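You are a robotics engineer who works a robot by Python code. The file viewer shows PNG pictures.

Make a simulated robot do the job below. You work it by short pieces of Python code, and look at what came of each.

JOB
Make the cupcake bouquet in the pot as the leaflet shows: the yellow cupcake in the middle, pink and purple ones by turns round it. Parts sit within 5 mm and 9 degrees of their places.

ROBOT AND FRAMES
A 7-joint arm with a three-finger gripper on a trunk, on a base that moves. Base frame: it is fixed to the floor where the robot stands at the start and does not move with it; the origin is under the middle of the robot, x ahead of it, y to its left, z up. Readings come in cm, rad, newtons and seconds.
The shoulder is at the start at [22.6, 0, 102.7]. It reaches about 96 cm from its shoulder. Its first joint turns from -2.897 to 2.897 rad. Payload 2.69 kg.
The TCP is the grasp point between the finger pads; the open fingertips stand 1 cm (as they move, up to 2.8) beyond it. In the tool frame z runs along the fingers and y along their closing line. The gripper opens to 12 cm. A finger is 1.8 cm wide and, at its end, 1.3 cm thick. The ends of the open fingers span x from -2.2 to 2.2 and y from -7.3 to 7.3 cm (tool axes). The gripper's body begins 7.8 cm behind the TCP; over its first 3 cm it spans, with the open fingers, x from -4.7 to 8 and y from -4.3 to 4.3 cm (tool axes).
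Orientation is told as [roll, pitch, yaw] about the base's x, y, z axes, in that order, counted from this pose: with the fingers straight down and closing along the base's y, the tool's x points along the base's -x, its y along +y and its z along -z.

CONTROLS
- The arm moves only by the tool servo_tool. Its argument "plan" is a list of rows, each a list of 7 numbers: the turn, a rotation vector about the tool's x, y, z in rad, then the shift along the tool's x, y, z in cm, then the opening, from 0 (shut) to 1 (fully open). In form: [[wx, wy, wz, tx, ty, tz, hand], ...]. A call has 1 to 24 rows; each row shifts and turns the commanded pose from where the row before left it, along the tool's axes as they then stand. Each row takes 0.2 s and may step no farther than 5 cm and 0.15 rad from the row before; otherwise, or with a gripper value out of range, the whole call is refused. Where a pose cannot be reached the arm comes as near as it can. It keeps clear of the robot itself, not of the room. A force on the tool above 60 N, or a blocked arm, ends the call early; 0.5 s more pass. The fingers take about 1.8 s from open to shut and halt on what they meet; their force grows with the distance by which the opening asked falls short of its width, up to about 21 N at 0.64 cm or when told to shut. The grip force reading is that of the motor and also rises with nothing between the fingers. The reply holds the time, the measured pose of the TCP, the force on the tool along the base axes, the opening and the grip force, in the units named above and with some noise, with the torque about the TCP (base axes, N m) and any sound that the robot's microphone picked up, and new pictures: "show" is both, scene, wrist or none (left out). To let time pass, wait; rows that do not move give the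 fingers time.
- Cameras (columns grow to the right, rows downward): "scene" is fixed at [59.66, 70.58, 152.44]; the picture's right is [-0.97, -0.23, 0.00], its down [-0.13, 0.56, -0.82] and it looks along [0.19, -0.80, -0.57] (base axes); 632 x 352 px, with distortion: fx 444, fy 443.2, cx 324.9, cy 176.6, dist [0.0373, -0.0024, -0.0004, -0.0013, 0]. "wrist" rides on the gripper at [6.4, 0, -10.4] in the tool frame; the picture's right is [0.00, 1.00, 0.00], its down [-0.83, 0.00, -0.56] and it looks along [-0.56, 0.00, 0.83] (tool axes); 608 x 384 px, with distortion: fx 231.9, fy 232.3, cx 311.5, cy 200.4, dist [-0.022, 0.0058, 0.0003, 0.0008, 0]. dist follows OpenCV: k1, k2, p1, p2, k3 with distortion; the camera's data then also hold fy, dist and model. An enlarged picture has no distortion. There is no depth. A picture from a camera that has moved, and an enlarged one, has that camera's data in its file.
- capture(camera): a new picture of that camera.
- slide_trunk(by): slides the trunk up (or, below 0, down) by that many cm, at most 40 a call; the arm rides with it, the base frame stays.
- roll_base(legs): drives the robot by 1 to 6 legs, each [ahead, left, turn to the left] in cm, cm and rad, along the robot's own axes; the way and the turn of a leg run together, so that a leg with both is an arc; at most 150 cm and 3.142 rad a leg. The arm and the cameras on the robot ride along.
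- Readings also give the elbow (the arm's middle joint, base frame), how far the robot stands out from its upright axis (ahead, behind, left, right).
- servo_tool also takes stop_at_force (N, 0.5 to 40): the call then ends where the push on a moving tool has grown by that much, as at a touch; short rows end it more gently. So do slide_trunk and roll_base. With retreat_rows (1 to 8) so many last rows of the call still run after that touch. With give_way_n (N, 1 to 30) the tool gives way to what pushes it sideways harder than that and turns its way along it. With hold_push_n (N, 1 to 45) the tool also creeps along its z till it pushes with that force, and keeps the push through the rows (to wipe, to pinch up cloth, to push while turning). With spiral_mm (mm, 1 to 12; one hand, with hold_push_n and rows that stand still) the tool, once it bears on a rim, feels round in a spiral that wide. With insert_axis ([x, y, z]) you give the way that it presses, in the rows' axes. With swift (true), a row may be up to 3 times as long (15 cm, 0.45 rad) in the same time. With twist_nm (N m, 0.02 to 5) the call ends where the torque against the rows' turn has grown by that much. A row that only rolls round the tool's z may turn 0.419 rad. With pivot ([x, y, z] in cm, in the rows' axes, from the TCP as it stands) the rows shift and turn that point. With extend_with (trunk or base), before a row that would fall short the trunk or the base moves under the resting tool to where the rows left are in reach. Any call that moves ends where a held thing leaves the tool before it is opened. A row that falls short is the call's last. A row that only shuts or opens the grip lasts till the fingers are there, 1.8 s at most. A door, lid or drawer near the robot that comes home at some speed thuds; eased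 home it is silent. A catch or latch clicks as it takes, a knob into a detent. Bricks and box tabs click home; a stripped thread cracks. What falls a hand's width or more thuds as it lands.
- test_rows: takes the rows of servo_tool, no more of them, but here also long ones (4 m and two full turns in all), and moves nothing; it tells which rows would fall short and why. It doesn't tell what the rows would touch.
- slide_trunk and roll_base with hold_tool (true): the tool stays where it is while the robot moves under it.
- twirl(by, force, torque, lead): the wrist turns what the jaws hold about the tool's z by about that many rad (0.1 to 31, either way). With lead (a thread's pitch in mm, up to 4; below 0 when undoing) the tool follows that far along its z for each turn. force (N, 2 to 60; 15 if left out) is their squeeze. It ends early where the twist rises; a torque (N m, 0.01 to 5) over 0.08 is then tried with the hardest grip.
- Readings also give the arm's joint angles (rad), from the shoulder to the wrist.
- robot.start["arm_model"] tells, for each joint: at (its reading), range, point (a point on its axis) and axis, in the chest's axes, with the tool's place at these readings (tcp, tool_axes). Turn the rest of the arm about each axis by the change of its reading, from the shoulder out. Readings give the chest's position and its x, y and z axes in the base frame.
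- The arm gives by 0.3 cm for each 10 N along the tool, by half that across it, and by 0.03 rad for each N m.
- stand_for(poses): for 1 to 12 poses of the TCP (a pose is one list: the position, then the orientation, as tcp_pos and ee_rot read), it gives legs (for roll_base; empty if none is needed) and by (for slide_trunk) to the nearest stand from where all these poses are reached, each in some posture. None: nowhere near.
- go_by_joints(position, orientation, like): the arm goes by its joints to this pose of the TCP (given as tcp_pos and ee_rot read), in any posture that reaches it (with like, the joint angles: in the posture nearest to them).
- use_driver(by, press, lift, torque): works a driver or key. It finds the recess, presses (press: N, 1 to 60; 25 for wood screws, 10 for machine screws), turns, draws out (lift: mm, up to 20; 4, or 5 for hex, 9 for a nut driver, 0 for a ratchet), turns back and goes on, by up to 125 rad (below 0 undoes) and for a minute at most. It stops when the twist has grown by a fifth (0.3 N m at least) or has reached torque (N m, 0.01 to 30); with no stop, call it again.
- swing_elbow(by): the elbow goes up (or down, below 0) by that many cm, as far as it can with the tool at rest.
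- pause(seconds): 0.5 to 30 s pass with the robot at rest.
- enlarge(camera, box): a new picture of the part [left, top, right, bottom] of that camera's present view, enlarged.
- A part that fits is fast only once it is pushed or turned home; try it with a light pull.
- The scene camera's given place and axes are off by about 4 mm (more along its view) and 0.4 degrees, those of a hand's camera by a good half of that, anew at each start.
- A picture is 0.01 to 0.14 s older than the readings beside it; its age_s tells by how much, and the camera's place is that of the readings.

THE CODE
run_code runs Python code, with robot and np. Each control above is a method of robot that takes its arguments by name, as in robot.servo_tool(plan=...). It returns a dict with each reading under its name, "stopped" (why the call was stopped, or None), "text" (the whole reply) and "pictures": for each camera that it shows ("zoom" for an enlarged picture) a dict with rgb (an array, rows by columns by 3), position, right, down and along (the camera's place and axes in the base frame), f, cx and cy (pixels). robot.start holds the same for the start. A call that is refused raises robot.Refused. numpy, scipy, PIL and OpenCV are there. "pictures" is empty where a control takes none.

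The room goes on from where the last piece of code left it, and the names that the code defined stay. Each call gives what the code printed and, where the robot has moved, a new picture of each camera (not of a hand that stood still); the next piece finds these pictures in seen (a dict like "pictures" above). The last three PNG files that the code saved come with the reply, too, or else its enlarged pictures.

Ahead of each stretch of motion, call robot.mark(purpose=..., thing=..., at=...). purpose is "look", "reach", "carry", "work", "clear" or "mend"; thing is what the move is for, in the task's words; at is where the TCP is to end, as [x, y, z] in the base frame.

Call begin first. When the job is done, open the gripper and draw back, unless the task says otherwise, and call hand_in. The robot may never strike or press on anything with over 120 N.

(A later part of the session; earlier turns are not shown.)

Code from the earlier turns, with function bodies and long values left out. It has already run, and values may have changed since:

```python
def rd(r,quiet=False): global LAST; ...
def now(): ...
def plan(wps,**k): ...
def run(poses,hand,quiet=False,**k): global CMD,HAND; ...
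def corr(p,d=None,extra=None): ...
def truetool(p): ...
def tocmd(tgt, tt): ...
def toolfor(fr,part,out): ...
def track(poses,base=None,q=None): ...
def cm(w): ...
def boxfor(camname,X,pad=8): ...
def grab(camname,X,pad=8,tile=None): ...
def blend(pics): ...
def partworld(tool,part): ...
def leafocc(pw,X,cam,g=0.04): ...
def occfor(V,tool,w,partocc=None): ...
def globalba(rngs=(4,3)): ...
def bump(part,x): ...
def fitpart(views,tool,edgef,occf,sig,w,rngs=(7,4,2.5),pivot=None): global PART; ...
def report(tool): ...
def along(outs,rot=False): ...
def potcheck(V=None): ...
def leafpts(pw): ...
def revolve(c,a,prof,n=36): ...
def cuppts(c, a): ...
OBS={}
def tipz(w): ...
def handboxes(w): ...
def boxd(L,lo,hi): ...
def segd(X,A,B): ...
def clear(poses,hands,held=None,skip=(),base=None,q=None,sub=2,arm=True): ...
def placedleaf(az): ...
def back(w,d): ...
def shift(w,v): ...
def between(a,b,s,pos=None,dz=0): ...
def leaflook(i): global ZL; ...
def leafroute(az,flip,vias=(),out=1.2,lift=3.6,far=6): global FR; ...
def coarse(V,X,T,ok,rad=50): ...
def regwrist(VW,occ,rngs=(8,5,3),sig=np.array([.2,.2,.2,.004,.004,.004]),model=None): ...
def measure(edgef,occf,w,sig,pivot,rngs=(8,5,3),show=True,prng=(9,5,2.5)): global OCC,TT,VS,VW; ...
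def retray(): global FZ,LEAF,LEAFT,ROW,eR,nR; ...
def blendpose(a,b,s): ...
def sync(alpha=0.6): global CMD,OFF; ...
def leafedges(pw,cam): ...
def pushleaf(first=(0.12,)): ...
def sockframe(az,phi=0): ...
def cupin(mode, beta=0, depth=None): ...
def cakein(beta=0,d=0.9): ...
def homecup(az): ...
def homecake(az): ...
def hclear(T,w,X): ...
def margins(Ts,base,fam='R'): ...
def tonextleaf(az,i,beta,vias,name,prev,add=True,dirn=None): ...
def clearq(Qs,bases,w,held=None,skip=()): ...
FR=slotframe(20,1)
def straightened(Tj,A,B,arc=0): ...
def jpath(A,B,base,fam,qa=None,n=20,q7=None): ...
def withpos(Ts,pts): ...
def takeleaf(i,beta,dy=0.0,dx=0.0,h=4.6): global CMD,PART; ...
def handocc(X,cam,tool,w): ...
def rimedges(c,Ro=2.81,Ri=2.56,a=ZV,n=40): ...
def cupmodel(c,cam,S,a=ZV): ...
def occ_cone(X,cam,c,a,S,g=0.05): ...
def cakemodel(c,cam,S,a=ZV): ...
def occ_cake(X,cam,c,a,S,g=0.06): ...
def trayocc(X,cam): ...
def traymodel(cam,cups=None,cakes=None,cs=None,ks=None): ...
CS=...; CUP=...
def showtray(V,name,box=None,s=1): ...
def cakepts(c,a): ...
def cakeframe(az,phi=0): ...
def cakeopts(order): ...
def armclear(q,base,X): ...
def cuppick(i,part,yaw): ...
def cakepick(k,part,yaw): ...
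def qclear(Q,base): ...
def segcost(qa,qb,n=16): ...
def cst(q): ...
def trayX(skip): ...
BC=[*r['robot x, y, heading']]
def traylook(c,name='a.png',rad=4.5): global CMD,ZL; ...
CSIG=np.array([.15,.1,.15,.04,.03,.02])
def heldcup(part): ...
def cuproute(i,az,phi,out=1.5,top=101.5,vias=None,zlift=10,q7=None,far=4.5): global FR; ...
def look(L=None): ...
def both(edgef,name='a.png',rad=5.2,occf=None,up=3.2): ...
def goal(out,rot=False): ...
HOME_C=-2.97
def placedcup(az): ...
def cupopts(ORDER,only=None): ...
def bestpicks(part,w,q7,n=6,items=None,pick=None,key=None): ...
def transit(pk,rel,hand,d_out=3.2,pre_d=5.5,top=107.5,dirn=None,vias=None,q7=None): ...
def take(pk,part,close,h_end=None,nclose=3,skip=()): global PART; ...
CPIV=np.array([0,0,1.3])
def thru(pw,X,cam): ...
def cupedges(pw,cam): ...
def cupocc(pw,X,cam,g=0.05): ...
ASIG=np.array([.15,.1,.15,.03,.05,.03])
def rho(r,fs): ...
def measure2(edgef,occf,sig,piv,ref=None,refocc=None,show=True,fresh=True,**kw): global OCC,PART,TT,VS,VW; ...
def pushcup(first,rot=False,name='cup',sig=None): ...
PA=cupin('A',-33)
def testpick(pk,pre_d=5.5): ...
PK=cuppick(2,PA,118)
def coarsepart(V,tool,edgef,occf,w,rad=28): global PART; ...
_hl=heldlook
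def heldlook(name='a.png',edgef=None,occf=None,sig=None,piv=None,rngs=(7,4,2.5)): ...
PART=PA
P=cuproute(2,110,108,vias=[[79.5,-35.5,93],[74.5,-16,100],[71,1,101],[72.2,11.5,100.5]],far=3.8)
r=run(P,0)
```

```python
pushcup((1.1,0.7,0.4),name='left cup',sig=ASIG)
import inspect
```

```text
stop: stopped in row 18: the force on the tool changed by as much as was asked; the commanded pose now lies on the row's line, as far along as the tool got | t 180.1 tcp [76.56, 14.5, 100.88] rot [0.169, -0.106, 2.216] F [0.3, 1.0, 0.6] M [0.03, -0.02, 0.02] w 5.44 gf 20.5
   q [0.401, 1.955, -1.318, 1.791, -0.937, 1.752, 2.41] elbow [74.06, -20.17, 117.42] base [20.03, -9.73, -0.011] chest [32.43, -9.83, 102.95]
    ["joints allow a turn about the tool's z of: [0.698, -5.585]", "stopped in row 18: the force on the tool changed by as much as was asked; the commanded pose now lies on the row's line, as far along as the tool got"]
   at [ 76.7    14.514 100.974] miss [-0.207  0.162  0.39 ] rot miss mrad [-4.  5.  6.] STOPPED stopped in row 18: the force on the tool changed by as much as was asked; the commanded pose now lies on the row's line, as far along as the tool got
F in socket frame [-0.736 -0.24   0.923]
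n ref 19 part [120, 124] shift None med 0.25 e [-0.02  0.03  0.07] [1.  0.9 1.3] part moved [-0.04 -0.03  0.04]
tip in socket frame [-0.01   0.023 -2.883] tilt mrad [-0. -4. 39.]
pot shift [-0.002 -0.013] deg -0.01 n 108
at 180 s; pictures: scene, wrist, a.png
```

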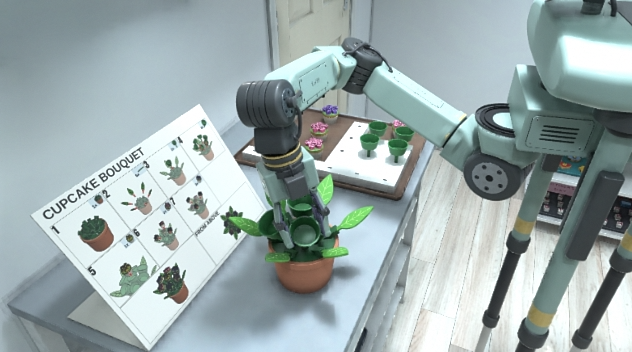

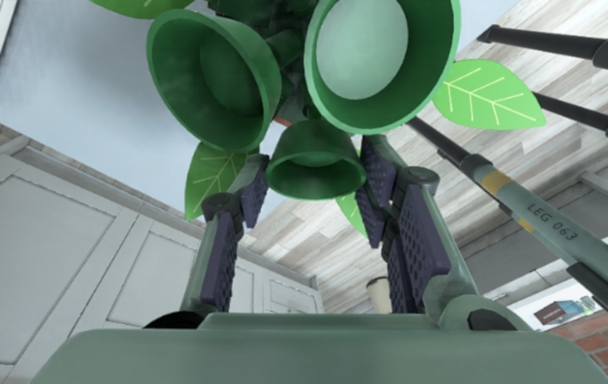

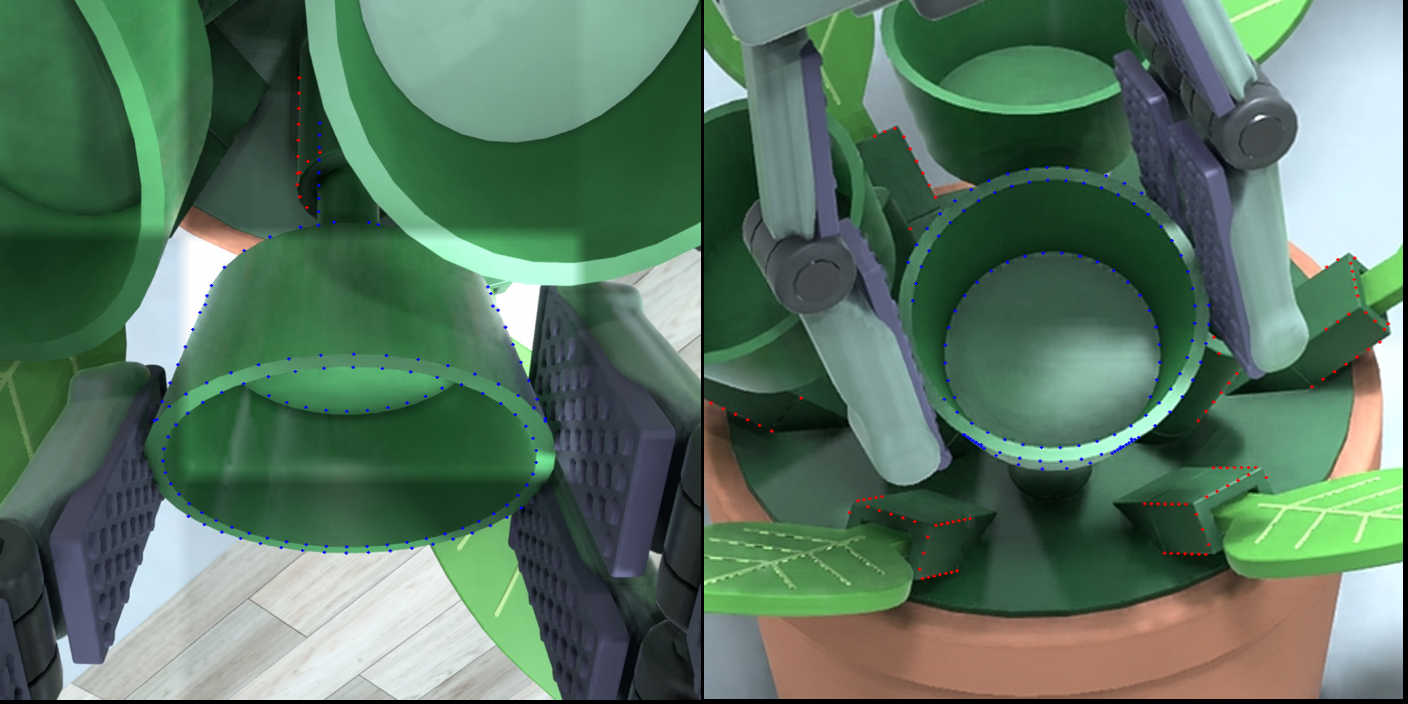

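```python
placedcup(110)
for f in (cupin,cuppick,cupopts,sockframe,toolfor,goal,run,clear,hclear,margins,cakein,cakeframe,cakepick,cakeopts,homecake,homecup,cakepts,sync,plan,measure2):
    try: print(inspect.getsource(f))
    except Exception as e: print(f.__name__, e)
print(CUP, OBS.keys())
```

```text
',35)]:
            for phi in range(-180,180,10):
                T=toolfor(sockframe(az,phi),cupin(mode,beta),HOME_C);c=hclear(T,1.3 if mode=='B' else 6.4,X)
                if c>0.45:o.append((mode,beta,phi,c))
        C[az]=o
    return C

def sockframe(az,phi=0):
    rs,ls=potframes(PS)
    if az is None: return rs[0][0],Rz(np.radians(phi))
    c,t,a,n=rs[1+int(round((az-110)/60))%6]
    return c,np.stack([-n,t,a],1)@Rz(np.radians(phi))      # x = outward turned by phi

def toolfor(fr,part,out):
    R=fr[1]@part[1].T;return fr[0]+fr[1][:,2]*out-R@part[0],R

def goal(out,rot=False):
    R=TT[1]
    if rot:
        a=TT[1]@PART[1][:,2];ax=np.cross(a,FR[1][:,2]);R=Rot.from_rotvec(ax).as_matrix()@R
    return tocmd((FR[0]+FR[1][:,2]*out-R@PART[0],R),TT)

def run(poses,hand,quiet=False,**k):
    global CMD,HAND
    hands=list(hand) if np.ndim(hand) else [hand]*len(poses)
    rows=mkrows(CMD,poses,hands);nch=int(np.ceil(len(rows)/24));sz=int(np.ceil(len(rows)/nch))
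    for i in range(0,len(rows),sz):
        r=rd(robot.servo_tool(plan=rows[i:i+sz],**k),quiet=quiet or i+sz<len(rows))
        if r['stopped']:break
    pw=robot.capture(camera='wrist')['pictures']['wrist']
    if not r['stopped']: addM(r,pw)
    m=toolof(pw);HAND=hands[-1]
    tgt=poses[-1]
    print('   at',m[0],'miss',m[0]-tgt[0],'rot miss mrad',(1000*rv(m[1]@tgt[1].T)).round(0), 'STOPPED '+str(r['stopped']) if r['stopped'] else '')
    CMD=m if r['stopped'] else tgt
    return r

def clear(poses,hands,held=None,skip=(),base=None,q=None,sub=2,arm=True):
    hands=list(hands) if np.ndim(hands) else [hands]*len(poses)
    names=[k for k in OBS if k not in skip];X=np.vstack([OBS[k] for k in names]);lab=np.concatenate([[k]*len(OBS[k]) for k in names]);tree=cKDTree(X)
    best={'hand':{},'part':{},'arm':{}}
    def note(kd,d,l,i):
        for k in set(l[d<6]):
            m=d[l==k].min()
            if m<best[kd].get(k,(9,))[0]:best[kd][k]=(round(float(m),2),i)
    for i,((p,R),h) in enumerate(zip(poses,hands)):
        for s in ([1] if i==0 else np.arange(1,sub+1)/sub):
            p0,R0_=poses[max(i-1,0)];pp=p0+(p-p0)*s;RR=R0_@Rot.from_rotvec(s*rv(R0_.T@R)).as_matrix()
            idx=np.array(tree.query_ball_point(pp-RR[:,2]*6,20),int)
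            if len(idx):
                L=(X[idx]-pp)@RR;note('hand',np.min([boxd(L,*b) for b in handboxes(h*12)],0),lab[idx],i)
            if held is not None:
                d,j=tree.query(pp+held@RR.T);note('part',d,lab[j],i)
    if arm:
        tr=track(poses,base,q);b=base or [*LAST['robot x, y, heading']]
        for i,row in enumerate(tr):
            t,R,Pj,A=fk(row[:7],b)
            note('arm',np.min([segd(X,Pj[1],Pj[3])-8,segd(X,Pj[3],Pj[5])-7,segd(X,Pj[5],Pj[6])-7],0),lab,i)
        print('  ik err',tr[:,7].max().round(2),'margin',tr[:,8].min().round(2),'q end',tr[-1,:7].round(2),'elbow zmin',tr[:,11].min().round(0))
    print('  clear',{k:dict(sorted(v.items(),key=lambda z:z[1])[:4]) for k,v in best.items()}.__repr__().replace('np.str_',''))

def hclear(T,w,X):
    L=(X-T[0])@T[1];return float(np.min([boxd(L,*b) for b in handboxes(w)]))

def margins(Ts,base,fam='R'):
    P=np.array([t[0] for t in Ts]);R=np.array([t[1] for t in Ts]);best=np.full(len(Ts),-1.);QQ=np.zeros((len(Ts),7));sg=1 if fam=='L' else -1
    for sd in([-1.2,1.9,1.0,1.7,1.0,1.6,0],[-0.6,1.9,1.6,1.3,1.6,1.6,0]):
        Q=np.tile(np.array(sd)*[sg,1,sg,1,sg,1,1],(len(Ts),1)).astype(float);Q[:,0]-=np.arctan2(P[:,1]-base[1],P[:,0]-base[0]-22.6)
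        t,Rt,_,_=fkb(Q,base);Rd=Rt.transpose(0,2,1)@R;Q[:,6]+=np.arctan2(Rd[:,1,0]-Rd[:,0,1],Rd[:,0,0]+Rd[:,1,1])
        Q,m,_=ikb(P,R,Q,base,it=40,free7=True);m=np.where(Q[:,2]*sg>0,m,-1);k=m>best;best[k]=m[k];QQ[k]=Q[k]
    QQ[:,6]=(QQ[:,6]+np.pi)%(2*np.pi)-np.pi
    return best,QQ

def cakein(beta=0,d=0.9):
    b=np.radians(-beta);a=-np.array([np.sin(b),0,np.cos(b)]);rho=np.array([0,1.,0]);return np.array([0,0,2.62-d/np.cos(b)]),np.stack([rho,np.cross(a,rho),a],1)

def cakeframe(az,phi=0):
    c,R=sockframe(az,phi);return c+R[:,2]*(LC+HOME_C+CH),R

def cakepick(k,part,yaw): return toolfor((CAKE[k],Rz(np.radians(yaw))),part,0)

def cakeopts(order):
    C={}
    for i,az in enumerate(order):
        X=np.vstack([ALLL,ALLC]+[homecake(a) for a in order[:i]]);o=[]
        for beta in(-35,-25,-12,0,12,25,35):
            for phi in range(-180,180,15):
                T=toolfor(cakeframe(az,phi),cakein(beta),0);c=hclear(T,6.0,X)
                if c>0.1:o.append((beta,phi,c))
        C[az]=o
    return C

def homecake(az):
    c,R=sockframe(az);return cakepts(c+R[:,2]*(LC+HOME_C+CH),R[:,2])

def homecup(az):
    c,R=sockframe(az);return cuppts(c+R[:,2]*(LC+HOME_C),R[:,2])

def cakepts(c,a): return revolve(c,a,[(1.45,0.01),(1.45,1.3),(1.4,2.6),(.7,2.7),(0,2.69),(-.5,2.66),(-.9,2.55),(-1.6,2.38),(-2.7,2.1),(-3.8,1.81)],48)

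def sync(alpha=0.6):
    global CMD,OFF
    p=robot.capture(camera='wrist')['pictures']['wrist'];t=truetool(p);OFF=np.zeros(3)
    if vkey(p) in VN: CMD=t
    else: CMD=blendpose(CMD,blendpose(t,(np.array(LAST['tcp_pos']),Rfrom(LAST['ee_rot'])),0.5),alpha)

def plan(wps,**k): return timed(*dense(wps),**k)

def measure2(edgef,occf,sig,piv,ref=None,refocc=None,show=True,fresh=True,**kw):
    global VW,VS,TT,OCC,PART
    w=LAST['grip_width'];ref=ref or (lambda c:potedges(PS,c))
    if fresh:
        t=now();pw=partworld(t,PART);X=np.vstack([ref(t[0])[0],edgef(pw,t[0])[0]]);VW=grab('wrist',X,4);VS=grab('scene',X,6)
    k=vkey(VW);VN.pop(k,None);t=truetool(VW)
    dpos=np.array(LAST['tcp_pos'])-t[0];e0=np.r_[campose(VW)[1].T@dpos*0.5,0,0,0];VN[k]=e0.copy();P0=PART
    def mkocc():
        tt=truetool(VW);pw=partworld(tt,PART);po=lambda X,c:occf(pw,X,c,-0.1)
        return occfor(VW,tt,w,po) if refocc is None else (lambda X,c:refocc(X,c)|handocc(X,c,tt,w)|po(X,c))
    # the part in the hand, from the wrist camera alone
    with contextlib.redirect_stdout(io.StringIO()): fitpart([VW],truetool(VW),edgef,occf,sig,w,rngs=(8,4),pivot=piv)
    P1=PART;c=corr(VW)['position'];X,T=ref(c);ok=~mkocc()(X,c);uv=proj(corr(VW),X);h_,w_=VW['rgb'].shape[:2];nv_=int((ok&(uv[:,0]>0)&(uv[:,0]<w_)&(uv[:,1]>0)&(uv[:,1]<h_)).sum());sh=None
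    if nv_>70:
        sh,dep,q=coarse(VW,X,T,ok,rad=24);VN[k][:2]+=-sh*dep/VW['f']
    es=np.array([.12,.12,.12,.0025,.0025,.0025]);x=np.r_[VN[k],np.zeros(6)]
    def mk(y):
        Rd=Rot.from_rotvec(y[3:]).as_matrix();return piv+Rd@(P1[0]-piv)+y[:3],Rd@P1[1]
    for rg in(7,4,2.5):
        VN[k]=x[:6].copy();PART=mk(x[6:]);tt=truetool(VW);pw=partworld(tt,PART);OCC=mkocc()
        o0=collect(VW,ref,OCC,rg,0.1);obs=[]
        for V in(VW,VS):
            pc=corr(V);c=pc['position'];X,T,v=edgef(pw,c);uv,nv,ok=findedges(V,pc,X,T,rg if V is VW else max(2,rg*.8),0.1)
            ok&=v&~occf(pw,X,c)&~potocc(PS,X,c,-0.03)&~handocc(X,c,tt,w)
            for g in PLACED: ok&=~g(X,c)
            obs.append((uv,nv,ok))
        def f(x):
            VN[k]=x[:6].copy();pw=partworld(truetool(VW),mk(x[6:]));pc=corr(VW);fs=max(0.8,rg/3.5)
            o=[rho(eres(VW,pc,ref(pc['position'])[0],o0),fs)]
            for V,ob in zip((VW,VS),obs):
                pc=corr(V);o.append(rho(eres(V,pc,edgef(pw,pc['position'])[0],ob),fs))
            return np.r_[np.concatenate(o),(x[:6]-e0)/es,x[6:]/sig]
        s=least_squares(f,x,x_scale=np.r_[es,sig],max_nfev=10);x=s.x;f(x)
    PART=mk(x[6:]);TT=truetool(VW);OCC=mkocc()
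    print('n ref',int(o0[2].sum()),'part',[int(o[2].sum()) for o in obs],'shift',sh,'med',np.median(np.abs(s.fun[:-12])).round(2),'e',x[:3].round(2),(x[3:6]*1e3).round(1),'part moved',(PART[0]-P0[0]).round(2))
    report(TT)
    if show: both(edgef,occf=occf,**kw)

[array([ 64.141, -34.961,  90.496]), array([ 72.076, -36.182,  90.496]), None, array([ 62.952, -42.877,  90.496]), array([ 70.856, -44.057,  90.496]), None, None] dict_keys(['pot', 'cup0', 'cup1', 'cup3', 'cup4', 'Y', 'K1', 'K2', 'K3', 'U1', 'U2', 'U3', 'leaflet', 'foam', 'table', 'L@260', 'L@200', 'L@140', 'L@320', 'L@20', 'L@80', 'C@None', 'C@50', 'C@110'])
at 180 s; pictures: none, as the robot has not moved
```

```python
print(CS,CSIG,ASIG)
PB=cupin('B');print(PB)
bestpicks(PB,2.0,0.0,n=12);
```

```text
{'Ro': np.float64(2.819629071268605), 'Ri': np.float64(2.5654201419533176), 'H': np.float64(2.5292853604468197), 'Rb': np.float64(2.144346181729937), 'Rs': np.float64(0.47341003124620556)} [0.15 0.1  0.15 0.04 0.03 0.02] [0.15 0.1  0.15 0.03 0.05 0.03]
(array([ 0.   , -0.372,  9.772]), array([[ 0.   ,  1.   ,  0.   ],
       [ 0.965,  0.   , -0.262],
       [-0.262,  0.   , -0.965]]))
(item,yaw,margin,clear,q7,q1) [(4, -130, 0.32, 1.8, 0.6, 2.0), (3, -140, 0.33, 3.9, 0.7, 2.3), (3, -130, 0.31, 3.4, 0.5, 2.2), (4, -120, 0.29, 2.5, 0.4, 2.0), (3, -150, 0.35, 3.9, 0.9, 2.3), (3, -120, 0.28, 2.9, 0.3, 2.2), (4, -110, 0.26, 3.1, 0.2, 1.9), (3, -160, 0.37, 3.9, 1.1, 2.3), (3, -110, 0.26, 2.7, 0.2, 2.2), (3, -100, 0.23, 2.8, 0.0, 2.1), (4, -100, 0.24, 3.4, 0.0, 1.9), (4, -90, 0.21, 3.5, -0.1, 1.9)]
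at 180 s; pictures: none, as the robot has not moved
```

```python
Xl=np.vstack([OBS[k] for k in OBS if k[0:2] in('L@','C@')]+[OBS['pot']])
order=[350,170,230,290]
for i,az in enumerate(order):
    X=np.vstack([Xl]+[homecup(a) for a in order[:i]])
    ph=list(range(-180,180,10));Ts=[toolfor(sockframe(az,p),PB,HOME_C) for p in ph];T2=[toolfor(sockframe(az,p),PB,4.5) for p in ph]
    m,Q=margins(Ts+T2,BC);m=m.reshape(2,-1).min(0)
    print(az,[(p,round(hclear(T,1.5,X),2),round(float(mm),2),round(float(q[6]),1)) for p,T,mm,q in zip(ph,Ts,m,Q) if mm>0.1 and hclear(T,1.5,X)>0.3])
for i,y in[(4,-120),(4,-130),(4,-150),(4,-170),(3,-130),(3,-100)]:
    print(i,y,testpick(cuppick(i,PB,y)))
```

```text
350 [(-120, 0.73, 0.17, 1.9), (-110, 1.28, 0.17, 1.7), (-100, 1.78, 0.16, 1.5), (-90, 1.19, 0.15, 1.3), (-80, 0.74, 0.13, 1.1), (-70, 0.47, 0.1, 0.9)]
170 [(120, 0.73, 0.14, 1.3)]
230 [(50, 0.87, 0.11, 1.0), (60, 0.65, 0.16, 0.8), (70, 0.55, 0.2, 0.7), (80, 0.85, 0.25, 0.5), (90, 1.32, 0.28, 0.3), (100, 1.86, 0.32, 0.2), (110, 1.27, 0.35, 0.0), (120, 0.73, 0.37, -0.1)]
290 [(-60, 0.4, 0.39, 1.9), (-50, 0.8, 0.43, 1.7), (-40, 0.9, 0.47, 1.4), (-30, 0.86, 0.47, 1.2), (-20, 0.69, 0.45, 1.0), (-10, 0.43, 0.42, 0.8), (0, 0.9, 0.39, 0.6), (10, 0.33, 0.36, 0.5), (20, 0.58, 0.33, 0.3), (30, 0.78, 0.29, 0.1), (40, 0.83, 0.26, -0.1), (50, 0.74, 0.24, -0.3), (60, 0.4, 0.21, -0.4)]
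4 -120 ('ok', [1.97, 1.84, 1.69, 0.35])
4 -130 ('ok', [2.02, 1.82, 1.75, 0.54])
4 -150 ('ok', [2.1, 1.78, 1.88, 0.94])
4 -170 ('ok', [2.15, 1.76, 2.01, 1.36])
3 -130 (" row 11, 12, 13 (row 11: the arm would meet the robot's bo", [2.24, 1.82, 1.89, 0.47])
3 -100 ('ok', [2.1, 1.89, 1.75, -0.06])
at 180 s; pictures: scene, wrist
```

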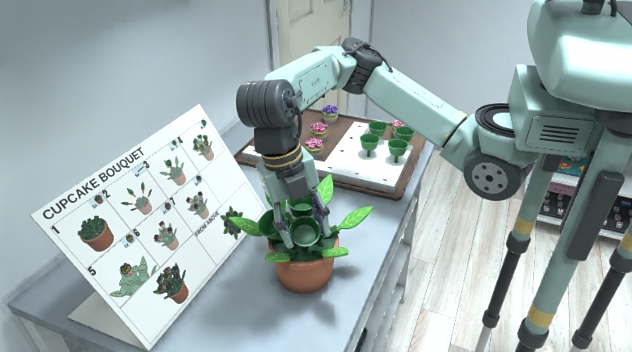

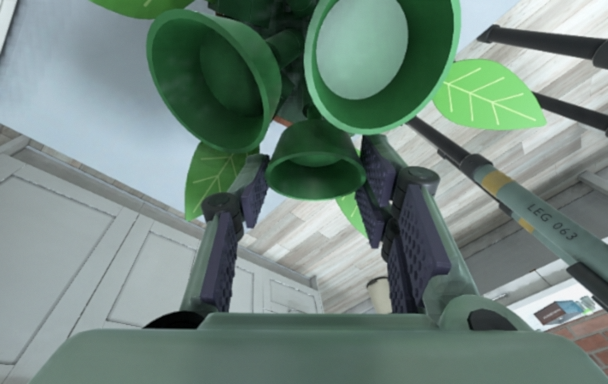

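```python
pk=cuppick(4,PB,-130)
go=transit(pk,0.55,0.2)
```

```text
19 every row is in reach
  ik err 0.0 margin 0.02 q end [ 1.96  1.61 -1.16  1.8  -1.2   1.81  0.64] elbow zmin 106.0
  clear {'hand': {('C@110'): (0.51, 0), ('C@50'): (1.05, 0), ('C@None'): (1.15, 1), ('L@80'): (2.53, 0)}, 'part': {}, 'arm': {}}
at 180 s; pictures: scene, wrist
```

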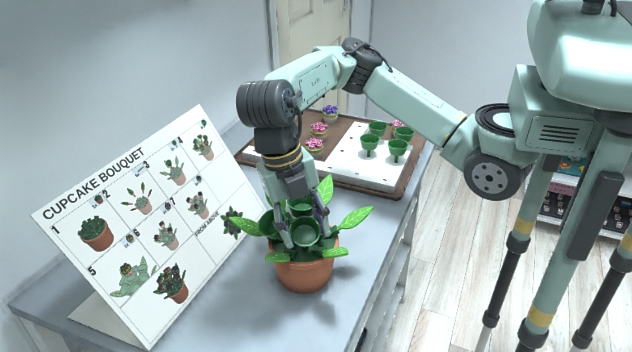

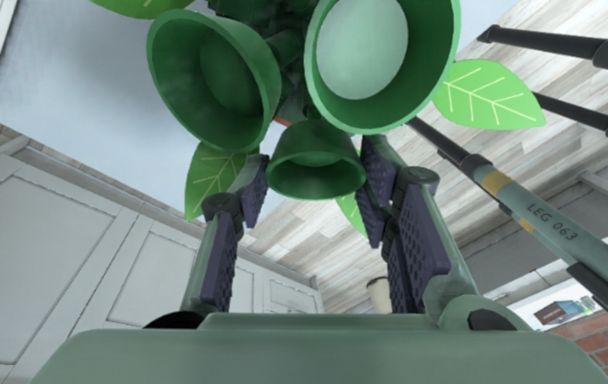

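```python
go('left cup','cup for the far socket')
traylook(CUP[4])
```

```text
at [ 77.313  14.437 103.958] miss [ 0.005 -0.185 -0.112] rot miss mrad [-1. -1.  0.] 
stop: None | t 185.9 tcp [67.76, -47.42, 96.71] rot [-0.274, 0.004, 2.441] F [-0.5, 0.0, -0.6] M [-0.01, -0.02, -0.01] w 2.4 gf 0.0
   q [2.007, 1.7, -1.25, 1.806, -1.127, 1.7, 0.588] elbow [30.2, -43.06, 108.75] base [20.02, -9.73, -0.011] chest [32.5, -9.9, 102.97]
    ["joints allow a turn about the tool's z of: [1.396, -3.665]"]
   at [ 67.815 -47.427  96.798] miss [-0.236 -0.028 -0.188] rot miss mrad [ 5. -7. -2.] 
wrist reg shift [-5 11] q 0.203 n 283 med 0.49 e [ 0.067 -0.098  0.104] [ 4.  -0.1  0.2]
true [ 67.854 -47.484  96.621] cmd-true [0.197 0.084 0.366] centre in tool [ 0.047 -2.727  7.129]
at 186 s; pictures: scene, wrist, a.png
```

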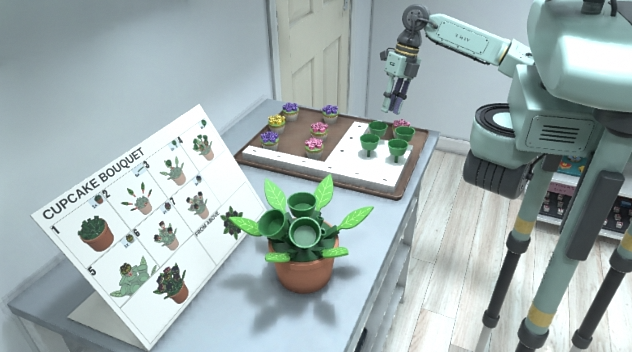

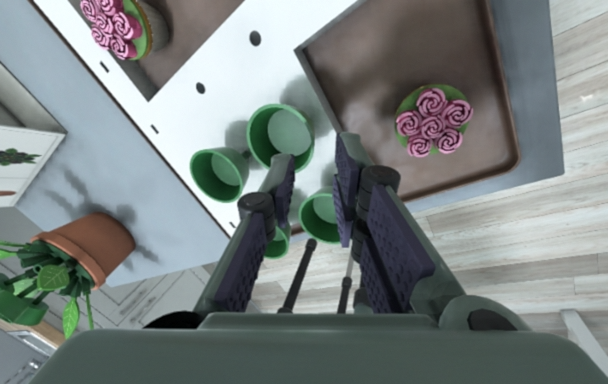

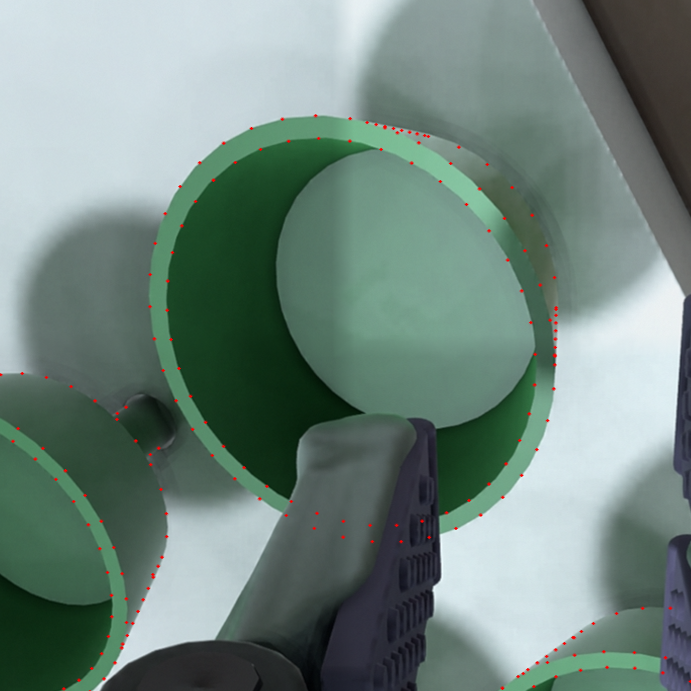

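```python
CPIV=np.array([0,0,1.8])
r=take(pk,PB,0,0.13,skip=['cup4'])
heldlook()
```

```text
clear {'hand': {('cup3'): (1.78, 3), ('foam'): (3.83, 3), ('K3'): (3.94, 3), ('cup1'): (4.93, 2)}, 'part': {}, 'arm': {}}
stop: None | t 188.0 tcp [68.94, -46.17, 91.73] rot [-0.26, -0.009, 2.442] F [-0.1, 0.4, 0.0] M [-0.02, -0.01, -0.01] w 0.35 gf 18.5
   q [1.995, 1.649, -1.332, 1.873, -1.201, 1.632, 0.623] elbow [30.47, -43.72, 106.7] base [20.03, -9.73, -0.011] chest [32.51, -9.91, 102.97]
    ['mean force: [0.23, -0.07, 0.2]', "joints allow a turn about the tool's z of: [1.92, -3.665]"]
   at [ 69.029 -46.265  91.615] miss [ 0.051  0.029 -0.064] rot miss mrad [ 2. 10. -0.] 
coarse [-2  4]
part fit n [85] med 0.36 dx [ 0.006  0.036 -0.001] mrad [14. 12. -1.]
part in tool [ 0.067 -0.464  9.743] [-0.012 -0.249 -0.968]
at 188 s; pictures: scene, wrist, a.png
```

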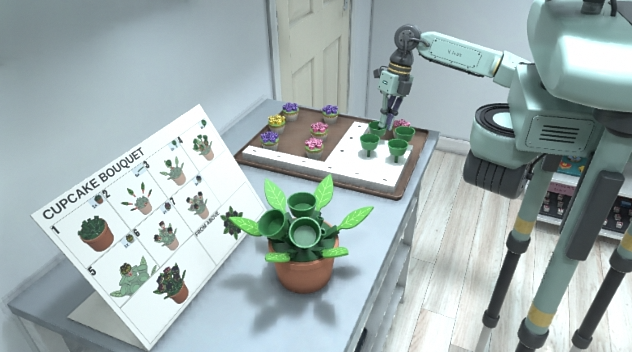

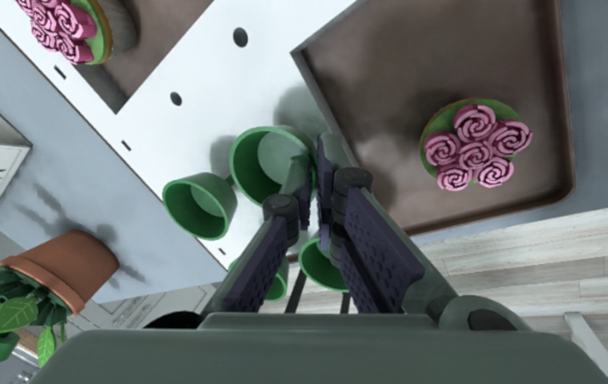

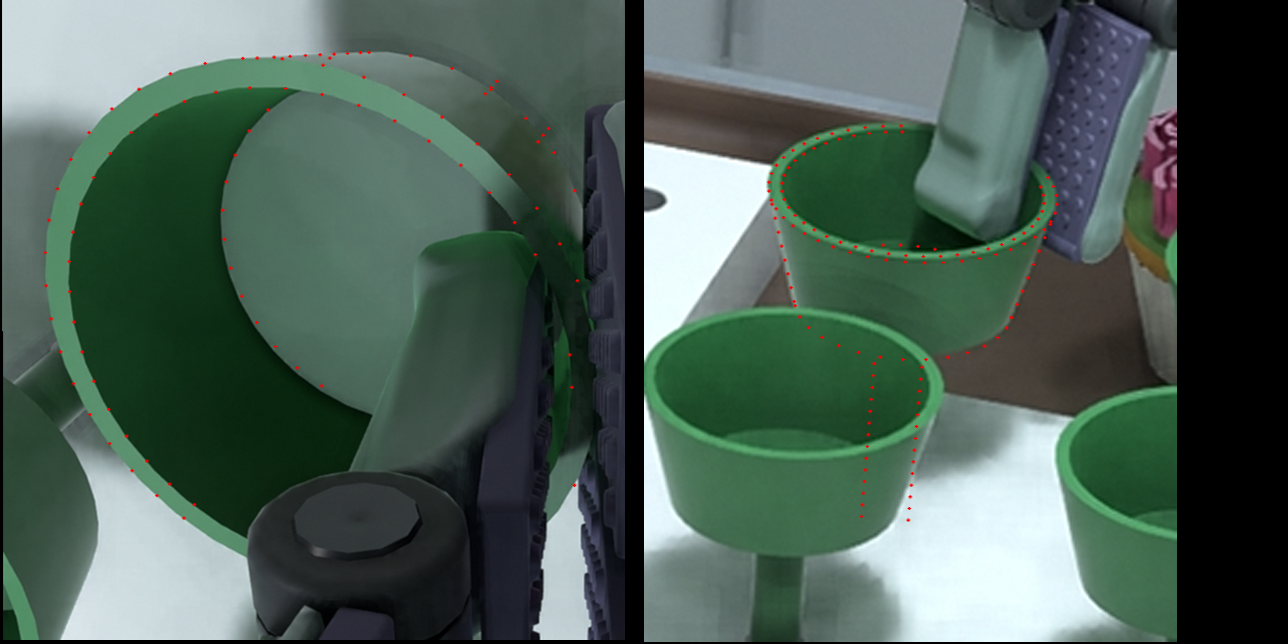

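```python
sync();P=cuproute(4,350,-105)
print([ (p+R@PART[0]).round(1).tolist() for p,R in P])
```

```text
21 every row is in reach
  ik err 0.0 margin 0.13 q end [ 0.67  1.95 -1.37  1.49 -0.7   1.75  1.49] elbow zmin 109.0
  clear {'hand': {('cup3'): (2.86, 0), ('C@None'): (3.69, 17), ('L@320'): (4.12, 17), ('C@50'): (5.34, 17)}, 'part': {('pot'): (1.56, 17), ('foam'): (1.89, 0), ('cup1'): (2.74, 2), ('C@50'): (2.84, 17)}, 'arm': {}}
[[70.9, -44.0, 82.9], [70.9, -44.0, 83.9], [70.9, -44.0, 85.1], [70.9, -44.0, 86.5], [70.9, -44.0, 89.3], [71.6, -41.5, 92.3], [72.5, -37.9, 94.4], [73.5, -34.2, 96.0], [74.5, -30.5, 97.4], [75.6, -26.8, 98.6], [76.6, -23.0, 99.6], [77.6, -19.2, 100.4], [78.6, -15.5, 101.0], [79.6, -11.7, 101.4], [80.6, -8.0, 101.5], [81.6, -4.3, 101.4], [82.6, -0.7, 100.9], [83.6, 2.9, 100.3], [84.6, 6.4, 99.6], [84.1, 7.5, 97.7], [83.4, 7.6, 96.5]]
at 188 s; pictures: scene, wrist
```

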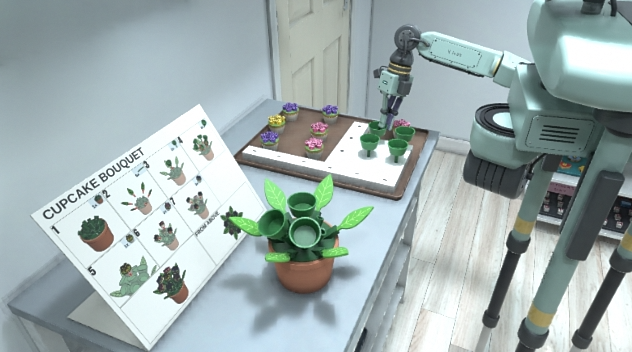

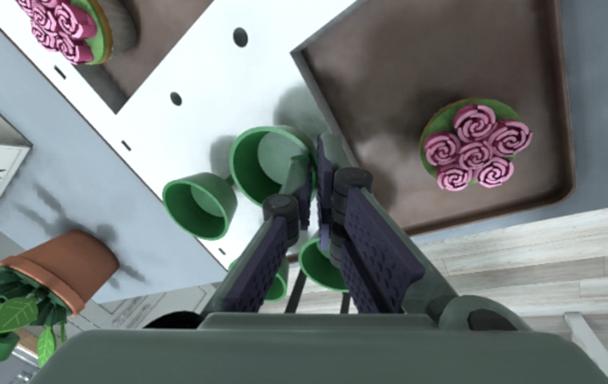

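```python
robot.mark(purpose='carry',thing='cup to the far socket',at=list(map(float,toolfor(FR,PART,HOME_C)[0])))
r=run(P,0)
measure2(cupedges,cupocc,CSIG,CPIV)
```

```text
stop: None | t 192.7 tcp [86.49, 4.06, 104.91] rot [-0.117, -0.48, 2.675] F [0.7, 0.5, -0.7] M [0.03, 0.01, 0.0] w 0.35 gf 18.4
   q [0.684, 1.977, -1.401, 1.499, -0.67, 1.721, 1.459] elbow [70.18, -28.29, 117.45] base [20.03, -9.73, -0.011] chest [32.59, -9.87, 102.79]
    ["joints allow a turn about the tool's z of: [1.571, -4.712]"]
   at [ 86.617   4.149 104.966] miss [ 0.009 -0.025 -0.079] rot miss mrad [ 2. -3. -2.] 
n ref 179 part [55, 112] shift [1 6] med 0.4 e [-0.05 -0.02  0.01] [2.2 3.1 1. ] part moved [-0.1  -0.07  0.35]
tip in socket frame [-0.162  0.025  1.088] tilt mrad [-7.  7.  2.]
at 193 s; pictures: scene, wrist, a.png
```

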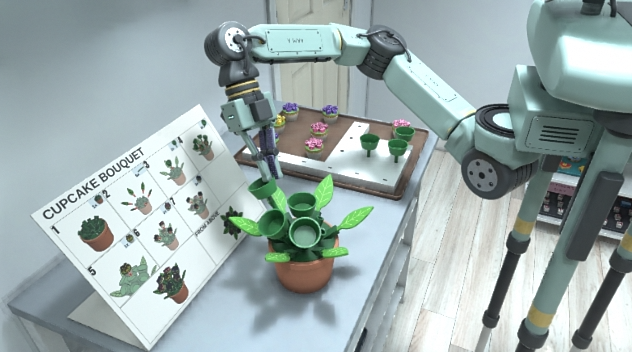

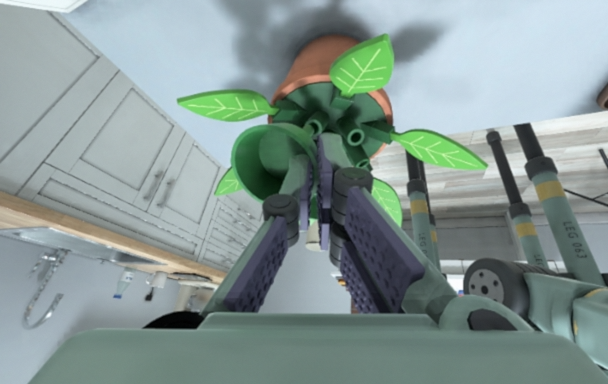

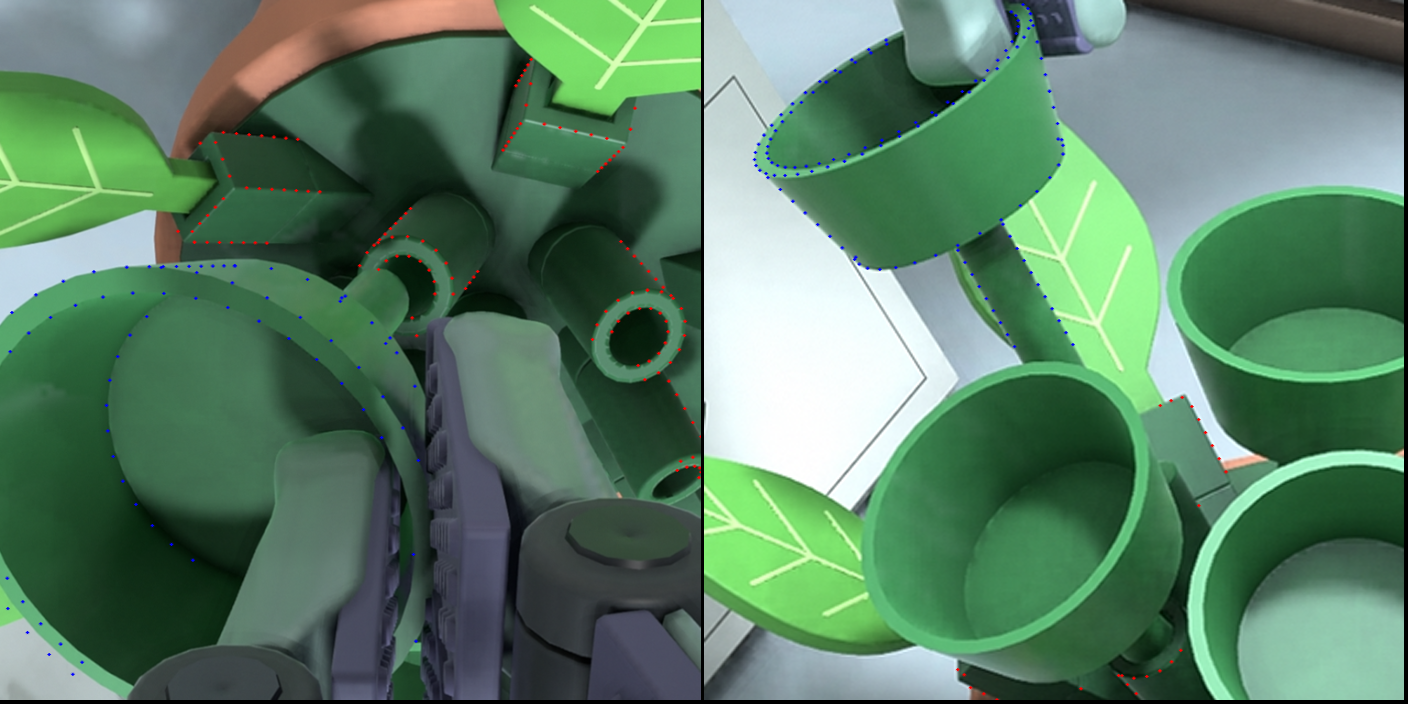

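```python
Pbad=PART;PART=PB
heldlook(rngs=(14,10,6,3))
```

```text
coarse [ 7 -3]
part fit n [86] med 0.34 dx [-0.054 -0.053  0.314] mrad [ 9. 31. -2.]
part in tool [ 0.217 -0.426 10.096] [-0.03  -0.254 -0.967]
at 193 s; pictures: a.png
```

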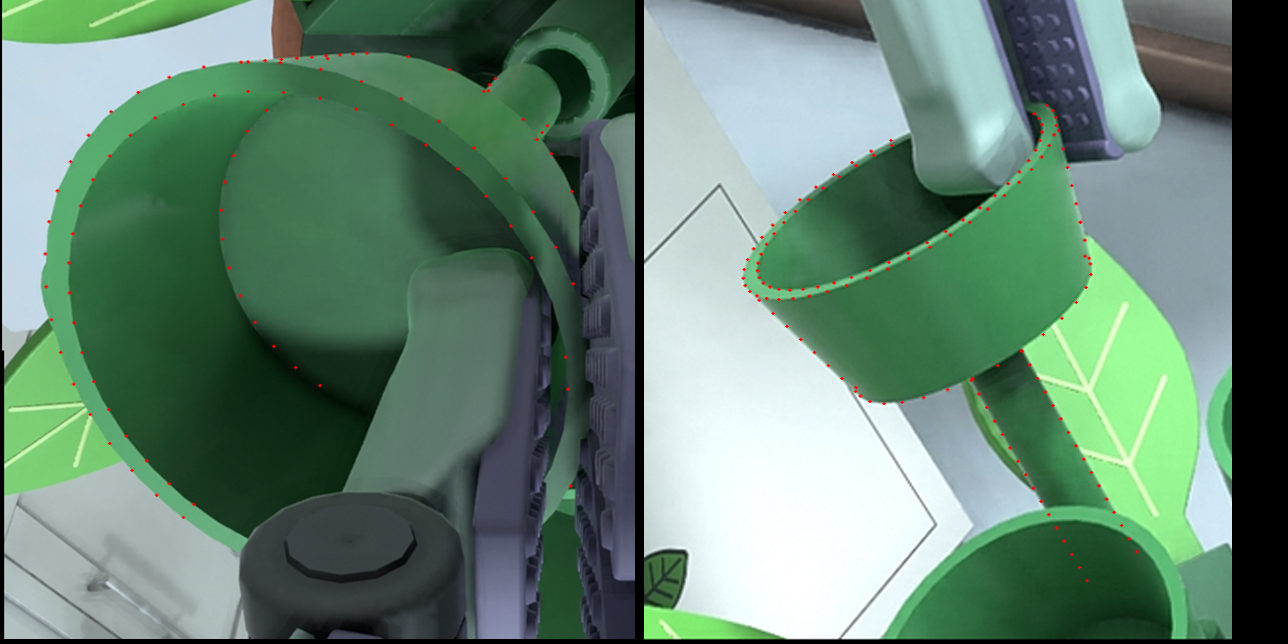

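```python
measure2(cupedges,cupocc,CSIG*0.6,CPIV,rad=6.5);print(PART)
```

```text
n ref 171 part [85, 131] shift [2 6] med 0.34 e [-0.01 -0.06 -0.01] [0.7 1.9 0.3] part moved [-0.01  0.01 -0.  ]
tip in socket frame [-0.049  0.27   1.055] tilt mrad [19. -4. -4.]
(array([ 0.206, -0.42 , 10.095]), array([[-0.006,  1.   , -0.029],
       [ 0.967, -0.002, -0.254],
       [-0.254, -0.029, -0.967]]))
at 193 s; pictures: a.png
```

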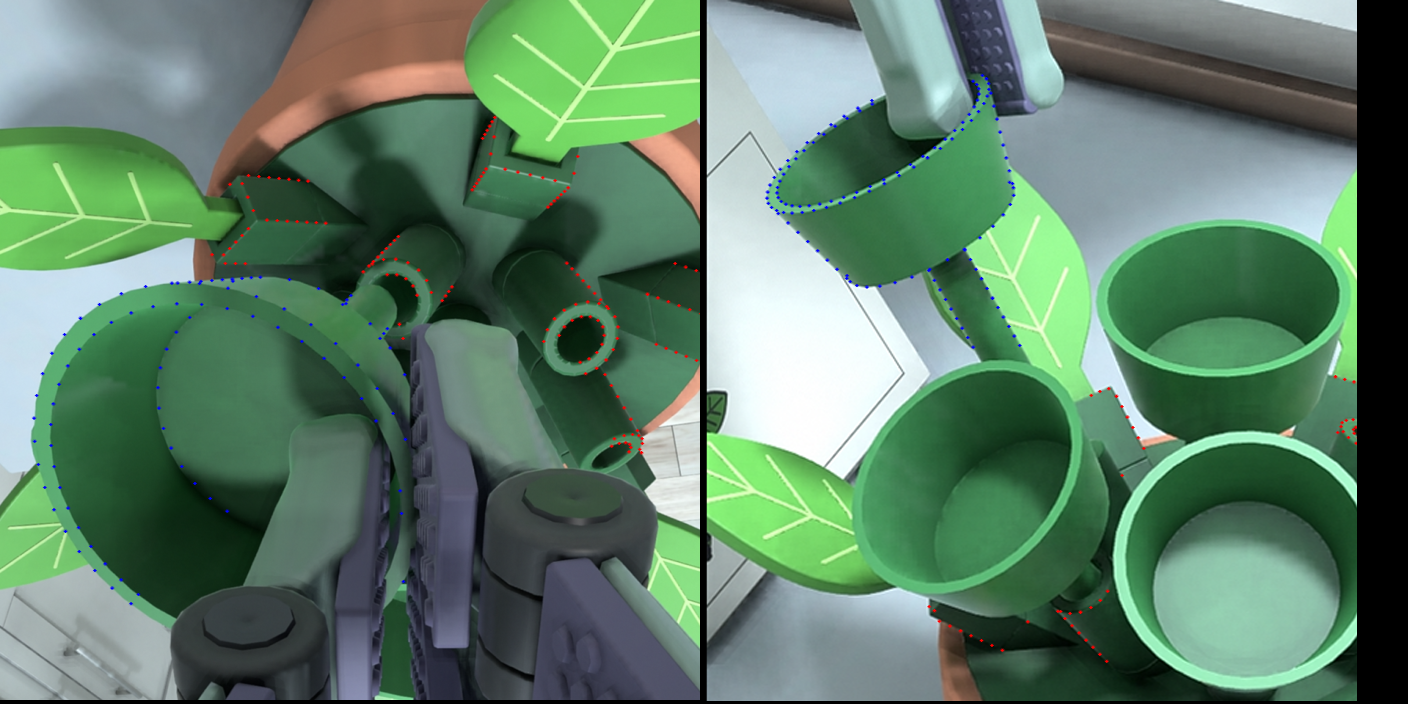

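```python
pushcup((0.85,0.6,0.38),rot=True,name='far cup')
```

```text
stop: stopped in row 16: the force on the tool changed by as much as was asked; the commanded pose now lies on the row's line, as far along as the tool got | t 196.4 tcp [84.57, 4.44, 101.5] rot [-0.119, -0.502, 2.674] F [0.5, -1.2, -0.9] M [-0.08, -0.07, -0.01] w 0.35 gf 17.7
   q [0.73, 1.936, -1.417, 1.623, -0.682, 1.641, 1.487] elbow [69.61, -29.49, 116.33] base [20.02, -9.73, -0.011] chest [32.59, -9.88, 102.79]
    ["joints allow a turn about the tool's z of: [1.571, -4.712]", "stopped in row 16: the force on the tool changed by as much as was asked; the commanded pose now lies on the row's line, as far along as the tool got"]
   at [ 84.621   4.528 101.4  ] miss [0.163 0.042 0.213] rot miss mrad [ 0. -0.  3.] STOPPED stopped in row 16: the force on the tool changed by as much as was asked; the commanded pose now lies on the row's line, as far along as the tool got
F in socket frame [ 0.79   1.288 -0.466]
n ref 102 part [85, 88] shift [0 6] med 0.3 e [ 0.06  0.   -0.1 ] [ 0.5 -1.6  0. ] part moved [0.07 0.   0.01]
tip in socket frame [-0.022  0.012 -2.948] tilt mrad [ 6. -2. -3.]
pot shift [ 0.001 -0.007] deg -0.01 n 206
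at 196 s; pictures: scene, wrist, a.png
```

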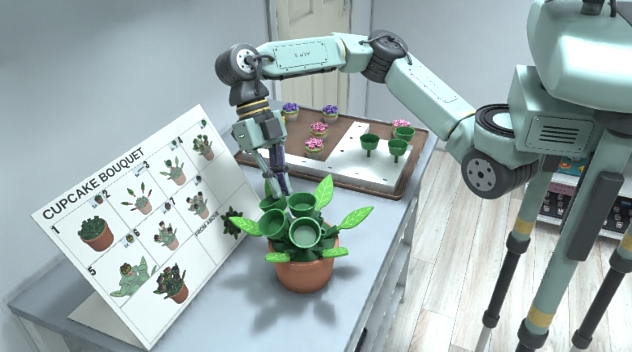

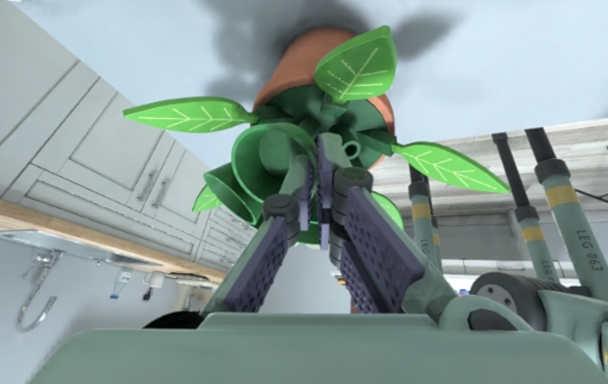

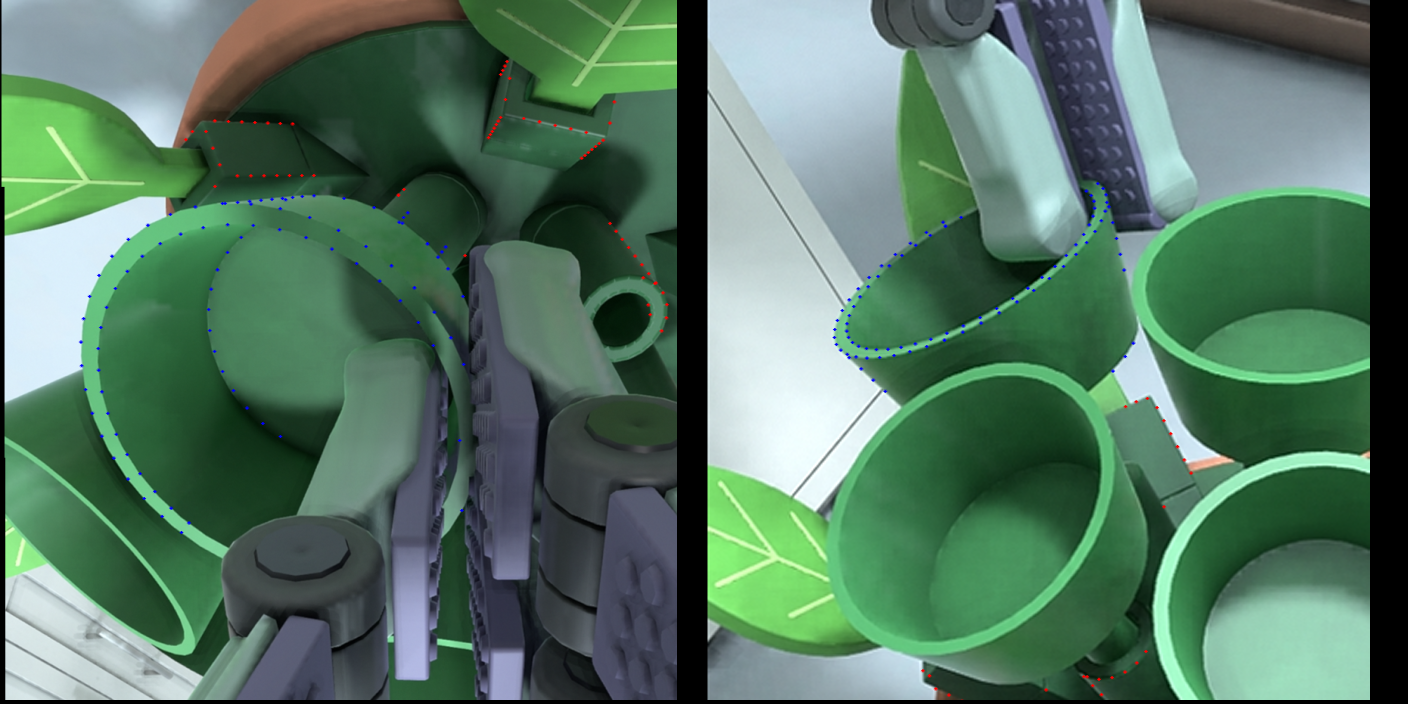

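```python
placedcup(350)
o=bestpicks(PB,2.0,1.3,n=16)
for _,i,y,*rest in o[:12]: print(i,y,rest,testpick(cuppick(i,PB,y)))
X=np.vstack([OBS[k] for k in OBS if k[0:2] in('L@','C@')]+[OBS['pot']])
for mode,beta in[('B',0),('A',-35),('A',-25),('A',25),('A',35)]:
    pt=cupin(mode,beta);w=1.5 if mode=='B' else 6.5
    ph=list(range(-180,180,5));Ts=[toolfor(sockframe(170,p),pt,HOME_C) for p in ph];T2=[toolfor(sockframe(170,p),pt,4.5) for p in ph]
    m,Q=margins(Ts+T2,BC);m=m.reshape(2,-1).min(0)
    print(mode,beta,[(p,round(hclear(T,w,X),2),round(float(mm),2),round(float(q[6]),1)) for p,T,mm,q in zip(ph,Ts,m,Q) if mm>0.05 and hclear(T,w,X)>0.4])
```

```text
(item,yaw,margin,clear,q7,q1) [(3, -160, 0.37, 3.9, 1.1, 2.3), (3, -170, 0.34, 4.0, 1.3, 2.4), (3, -150, 0.35, 3.9, 0.9, 2.3), (1, -130, 0.35, 1.8, 0.8, 2.0), (3, -180, 0.29, 4.0, 1.5, 2.4), (3, -140, 0.33, 3.9, 0.7, 2.3), (1, -140, 0.37, 1.0, 1.0, 2.0), (1, -120, 0.33, 2.5, 0.6, 2.0), (3, -130, 0.31, 3.4, 0.5, 2.2), (1, -110, 0.3, 2.9, 0.5, 1.9), (3, 170, 0.25, 3.9, 1.7, 2.4), (0, -160, 0.18, 2.0, 1.3, 2.3), (3, -120, 0.28, 2.9, 0.3, 2.2), (1, -100, 0.27, 3.5, 0.3, 1.9), (0, -150, 0.22, 1.2, 1.1, 2.3), (3, 160, 0.21, 3.2, 1.9, 2.4)]
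3 -160 [0.37, 3.9, 1.1, 2.3] (' row 11, 12, 13, 14, 15 (row 11: the arm would meet the ro', [2.36, 1.75, 2.07, 1.05])
3 -170 [0.34, 4.0, 1.3, 2.4] (' row 11, 12, 13, 14, 15 (row 11: the arm would meet the ro', [2.38, 1.74, 2.13, 1.25])
3 -150 [0.35, 3.9, 0.9, 2.3] (" row 11, 12, 13, 14 (row 11: the arm would meet the robot'", [2.33, 1.77, 2.01, 0.85])
1 -130 [0.35, 1.8, 0.8, 2.0] ('ok', [2.01, 1.79, 1.96, 0.77])
3 -180 [0.29, 4.0, 1.5, 2.4] (' row 11, 12, 13, 14, 15 (row 11: the arm would meet the ro', [2.4, 1.73, 2.18, 1.46])
3 -140 [0.33, 3.9, 0.7, 2.3] (" row 11, 12, 13 (row 11: the arm would meet the robot's bo", [2.29, 1.79, 1.95, 0.65])
1 -140 [0.37, 1.0, 1.0, 2.0] ('ok', [2.05, 1.78, 2.03, 0.96])
1 -120 [0.33, 2.5, 0.6, 2.0] ('ok', [1.97, 1.81, 1.9, 0.58])
3 -130 [0.31, 3.4, 0.5, 2.2] (" row 11, 12 (row 11: the arm would meet the robot's body; ", [2.24, 1.82, 1.89, 0.47])
1 -110 [0.3, 2.9, 0.5, 1.9] ('ok', [1.92, 1.83, 1.85, 0.39])
3 170 [0.25, 3.9, 1.7, 2.4] (' row 11, 12, 13, 14, 15 (row 11: the arm would meet the ro', [2.4, 1.72, 2.24, 1.68])
0 -160 [0.18, 2.0, 1.3, 2.3] (" row 11 (row 11: the arm would meet the robot's body; shor", [2.35, 1.72, 2.27, 1.28])
B 0 [(100, 1.78, 0.06, 1.7), (105, 1.57, 0.08, 1.6), (110, 1.27, 0.1, 1.5), (115, 0.99, 0.12, 1.4), (120, 0.73, 0.14, 1.3), (125, 0.42, 0.17, 1.2)]
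A -35 [(100, 0.43, 0.11, 1.6), (105, 0.74, 0.09, 1.6), (110, 1.06, 0.06, 1.5)]
A -25 [(100, 0.45, 0.12, 1.7), (105, 0.8, 0.1, 1.6), (110, 1.15, 0.08, 1.6), (115, 1.08, 0.06, 1.5)]
A 25 []
A 35 []
at 196 s; pictures: scene, wrist
```

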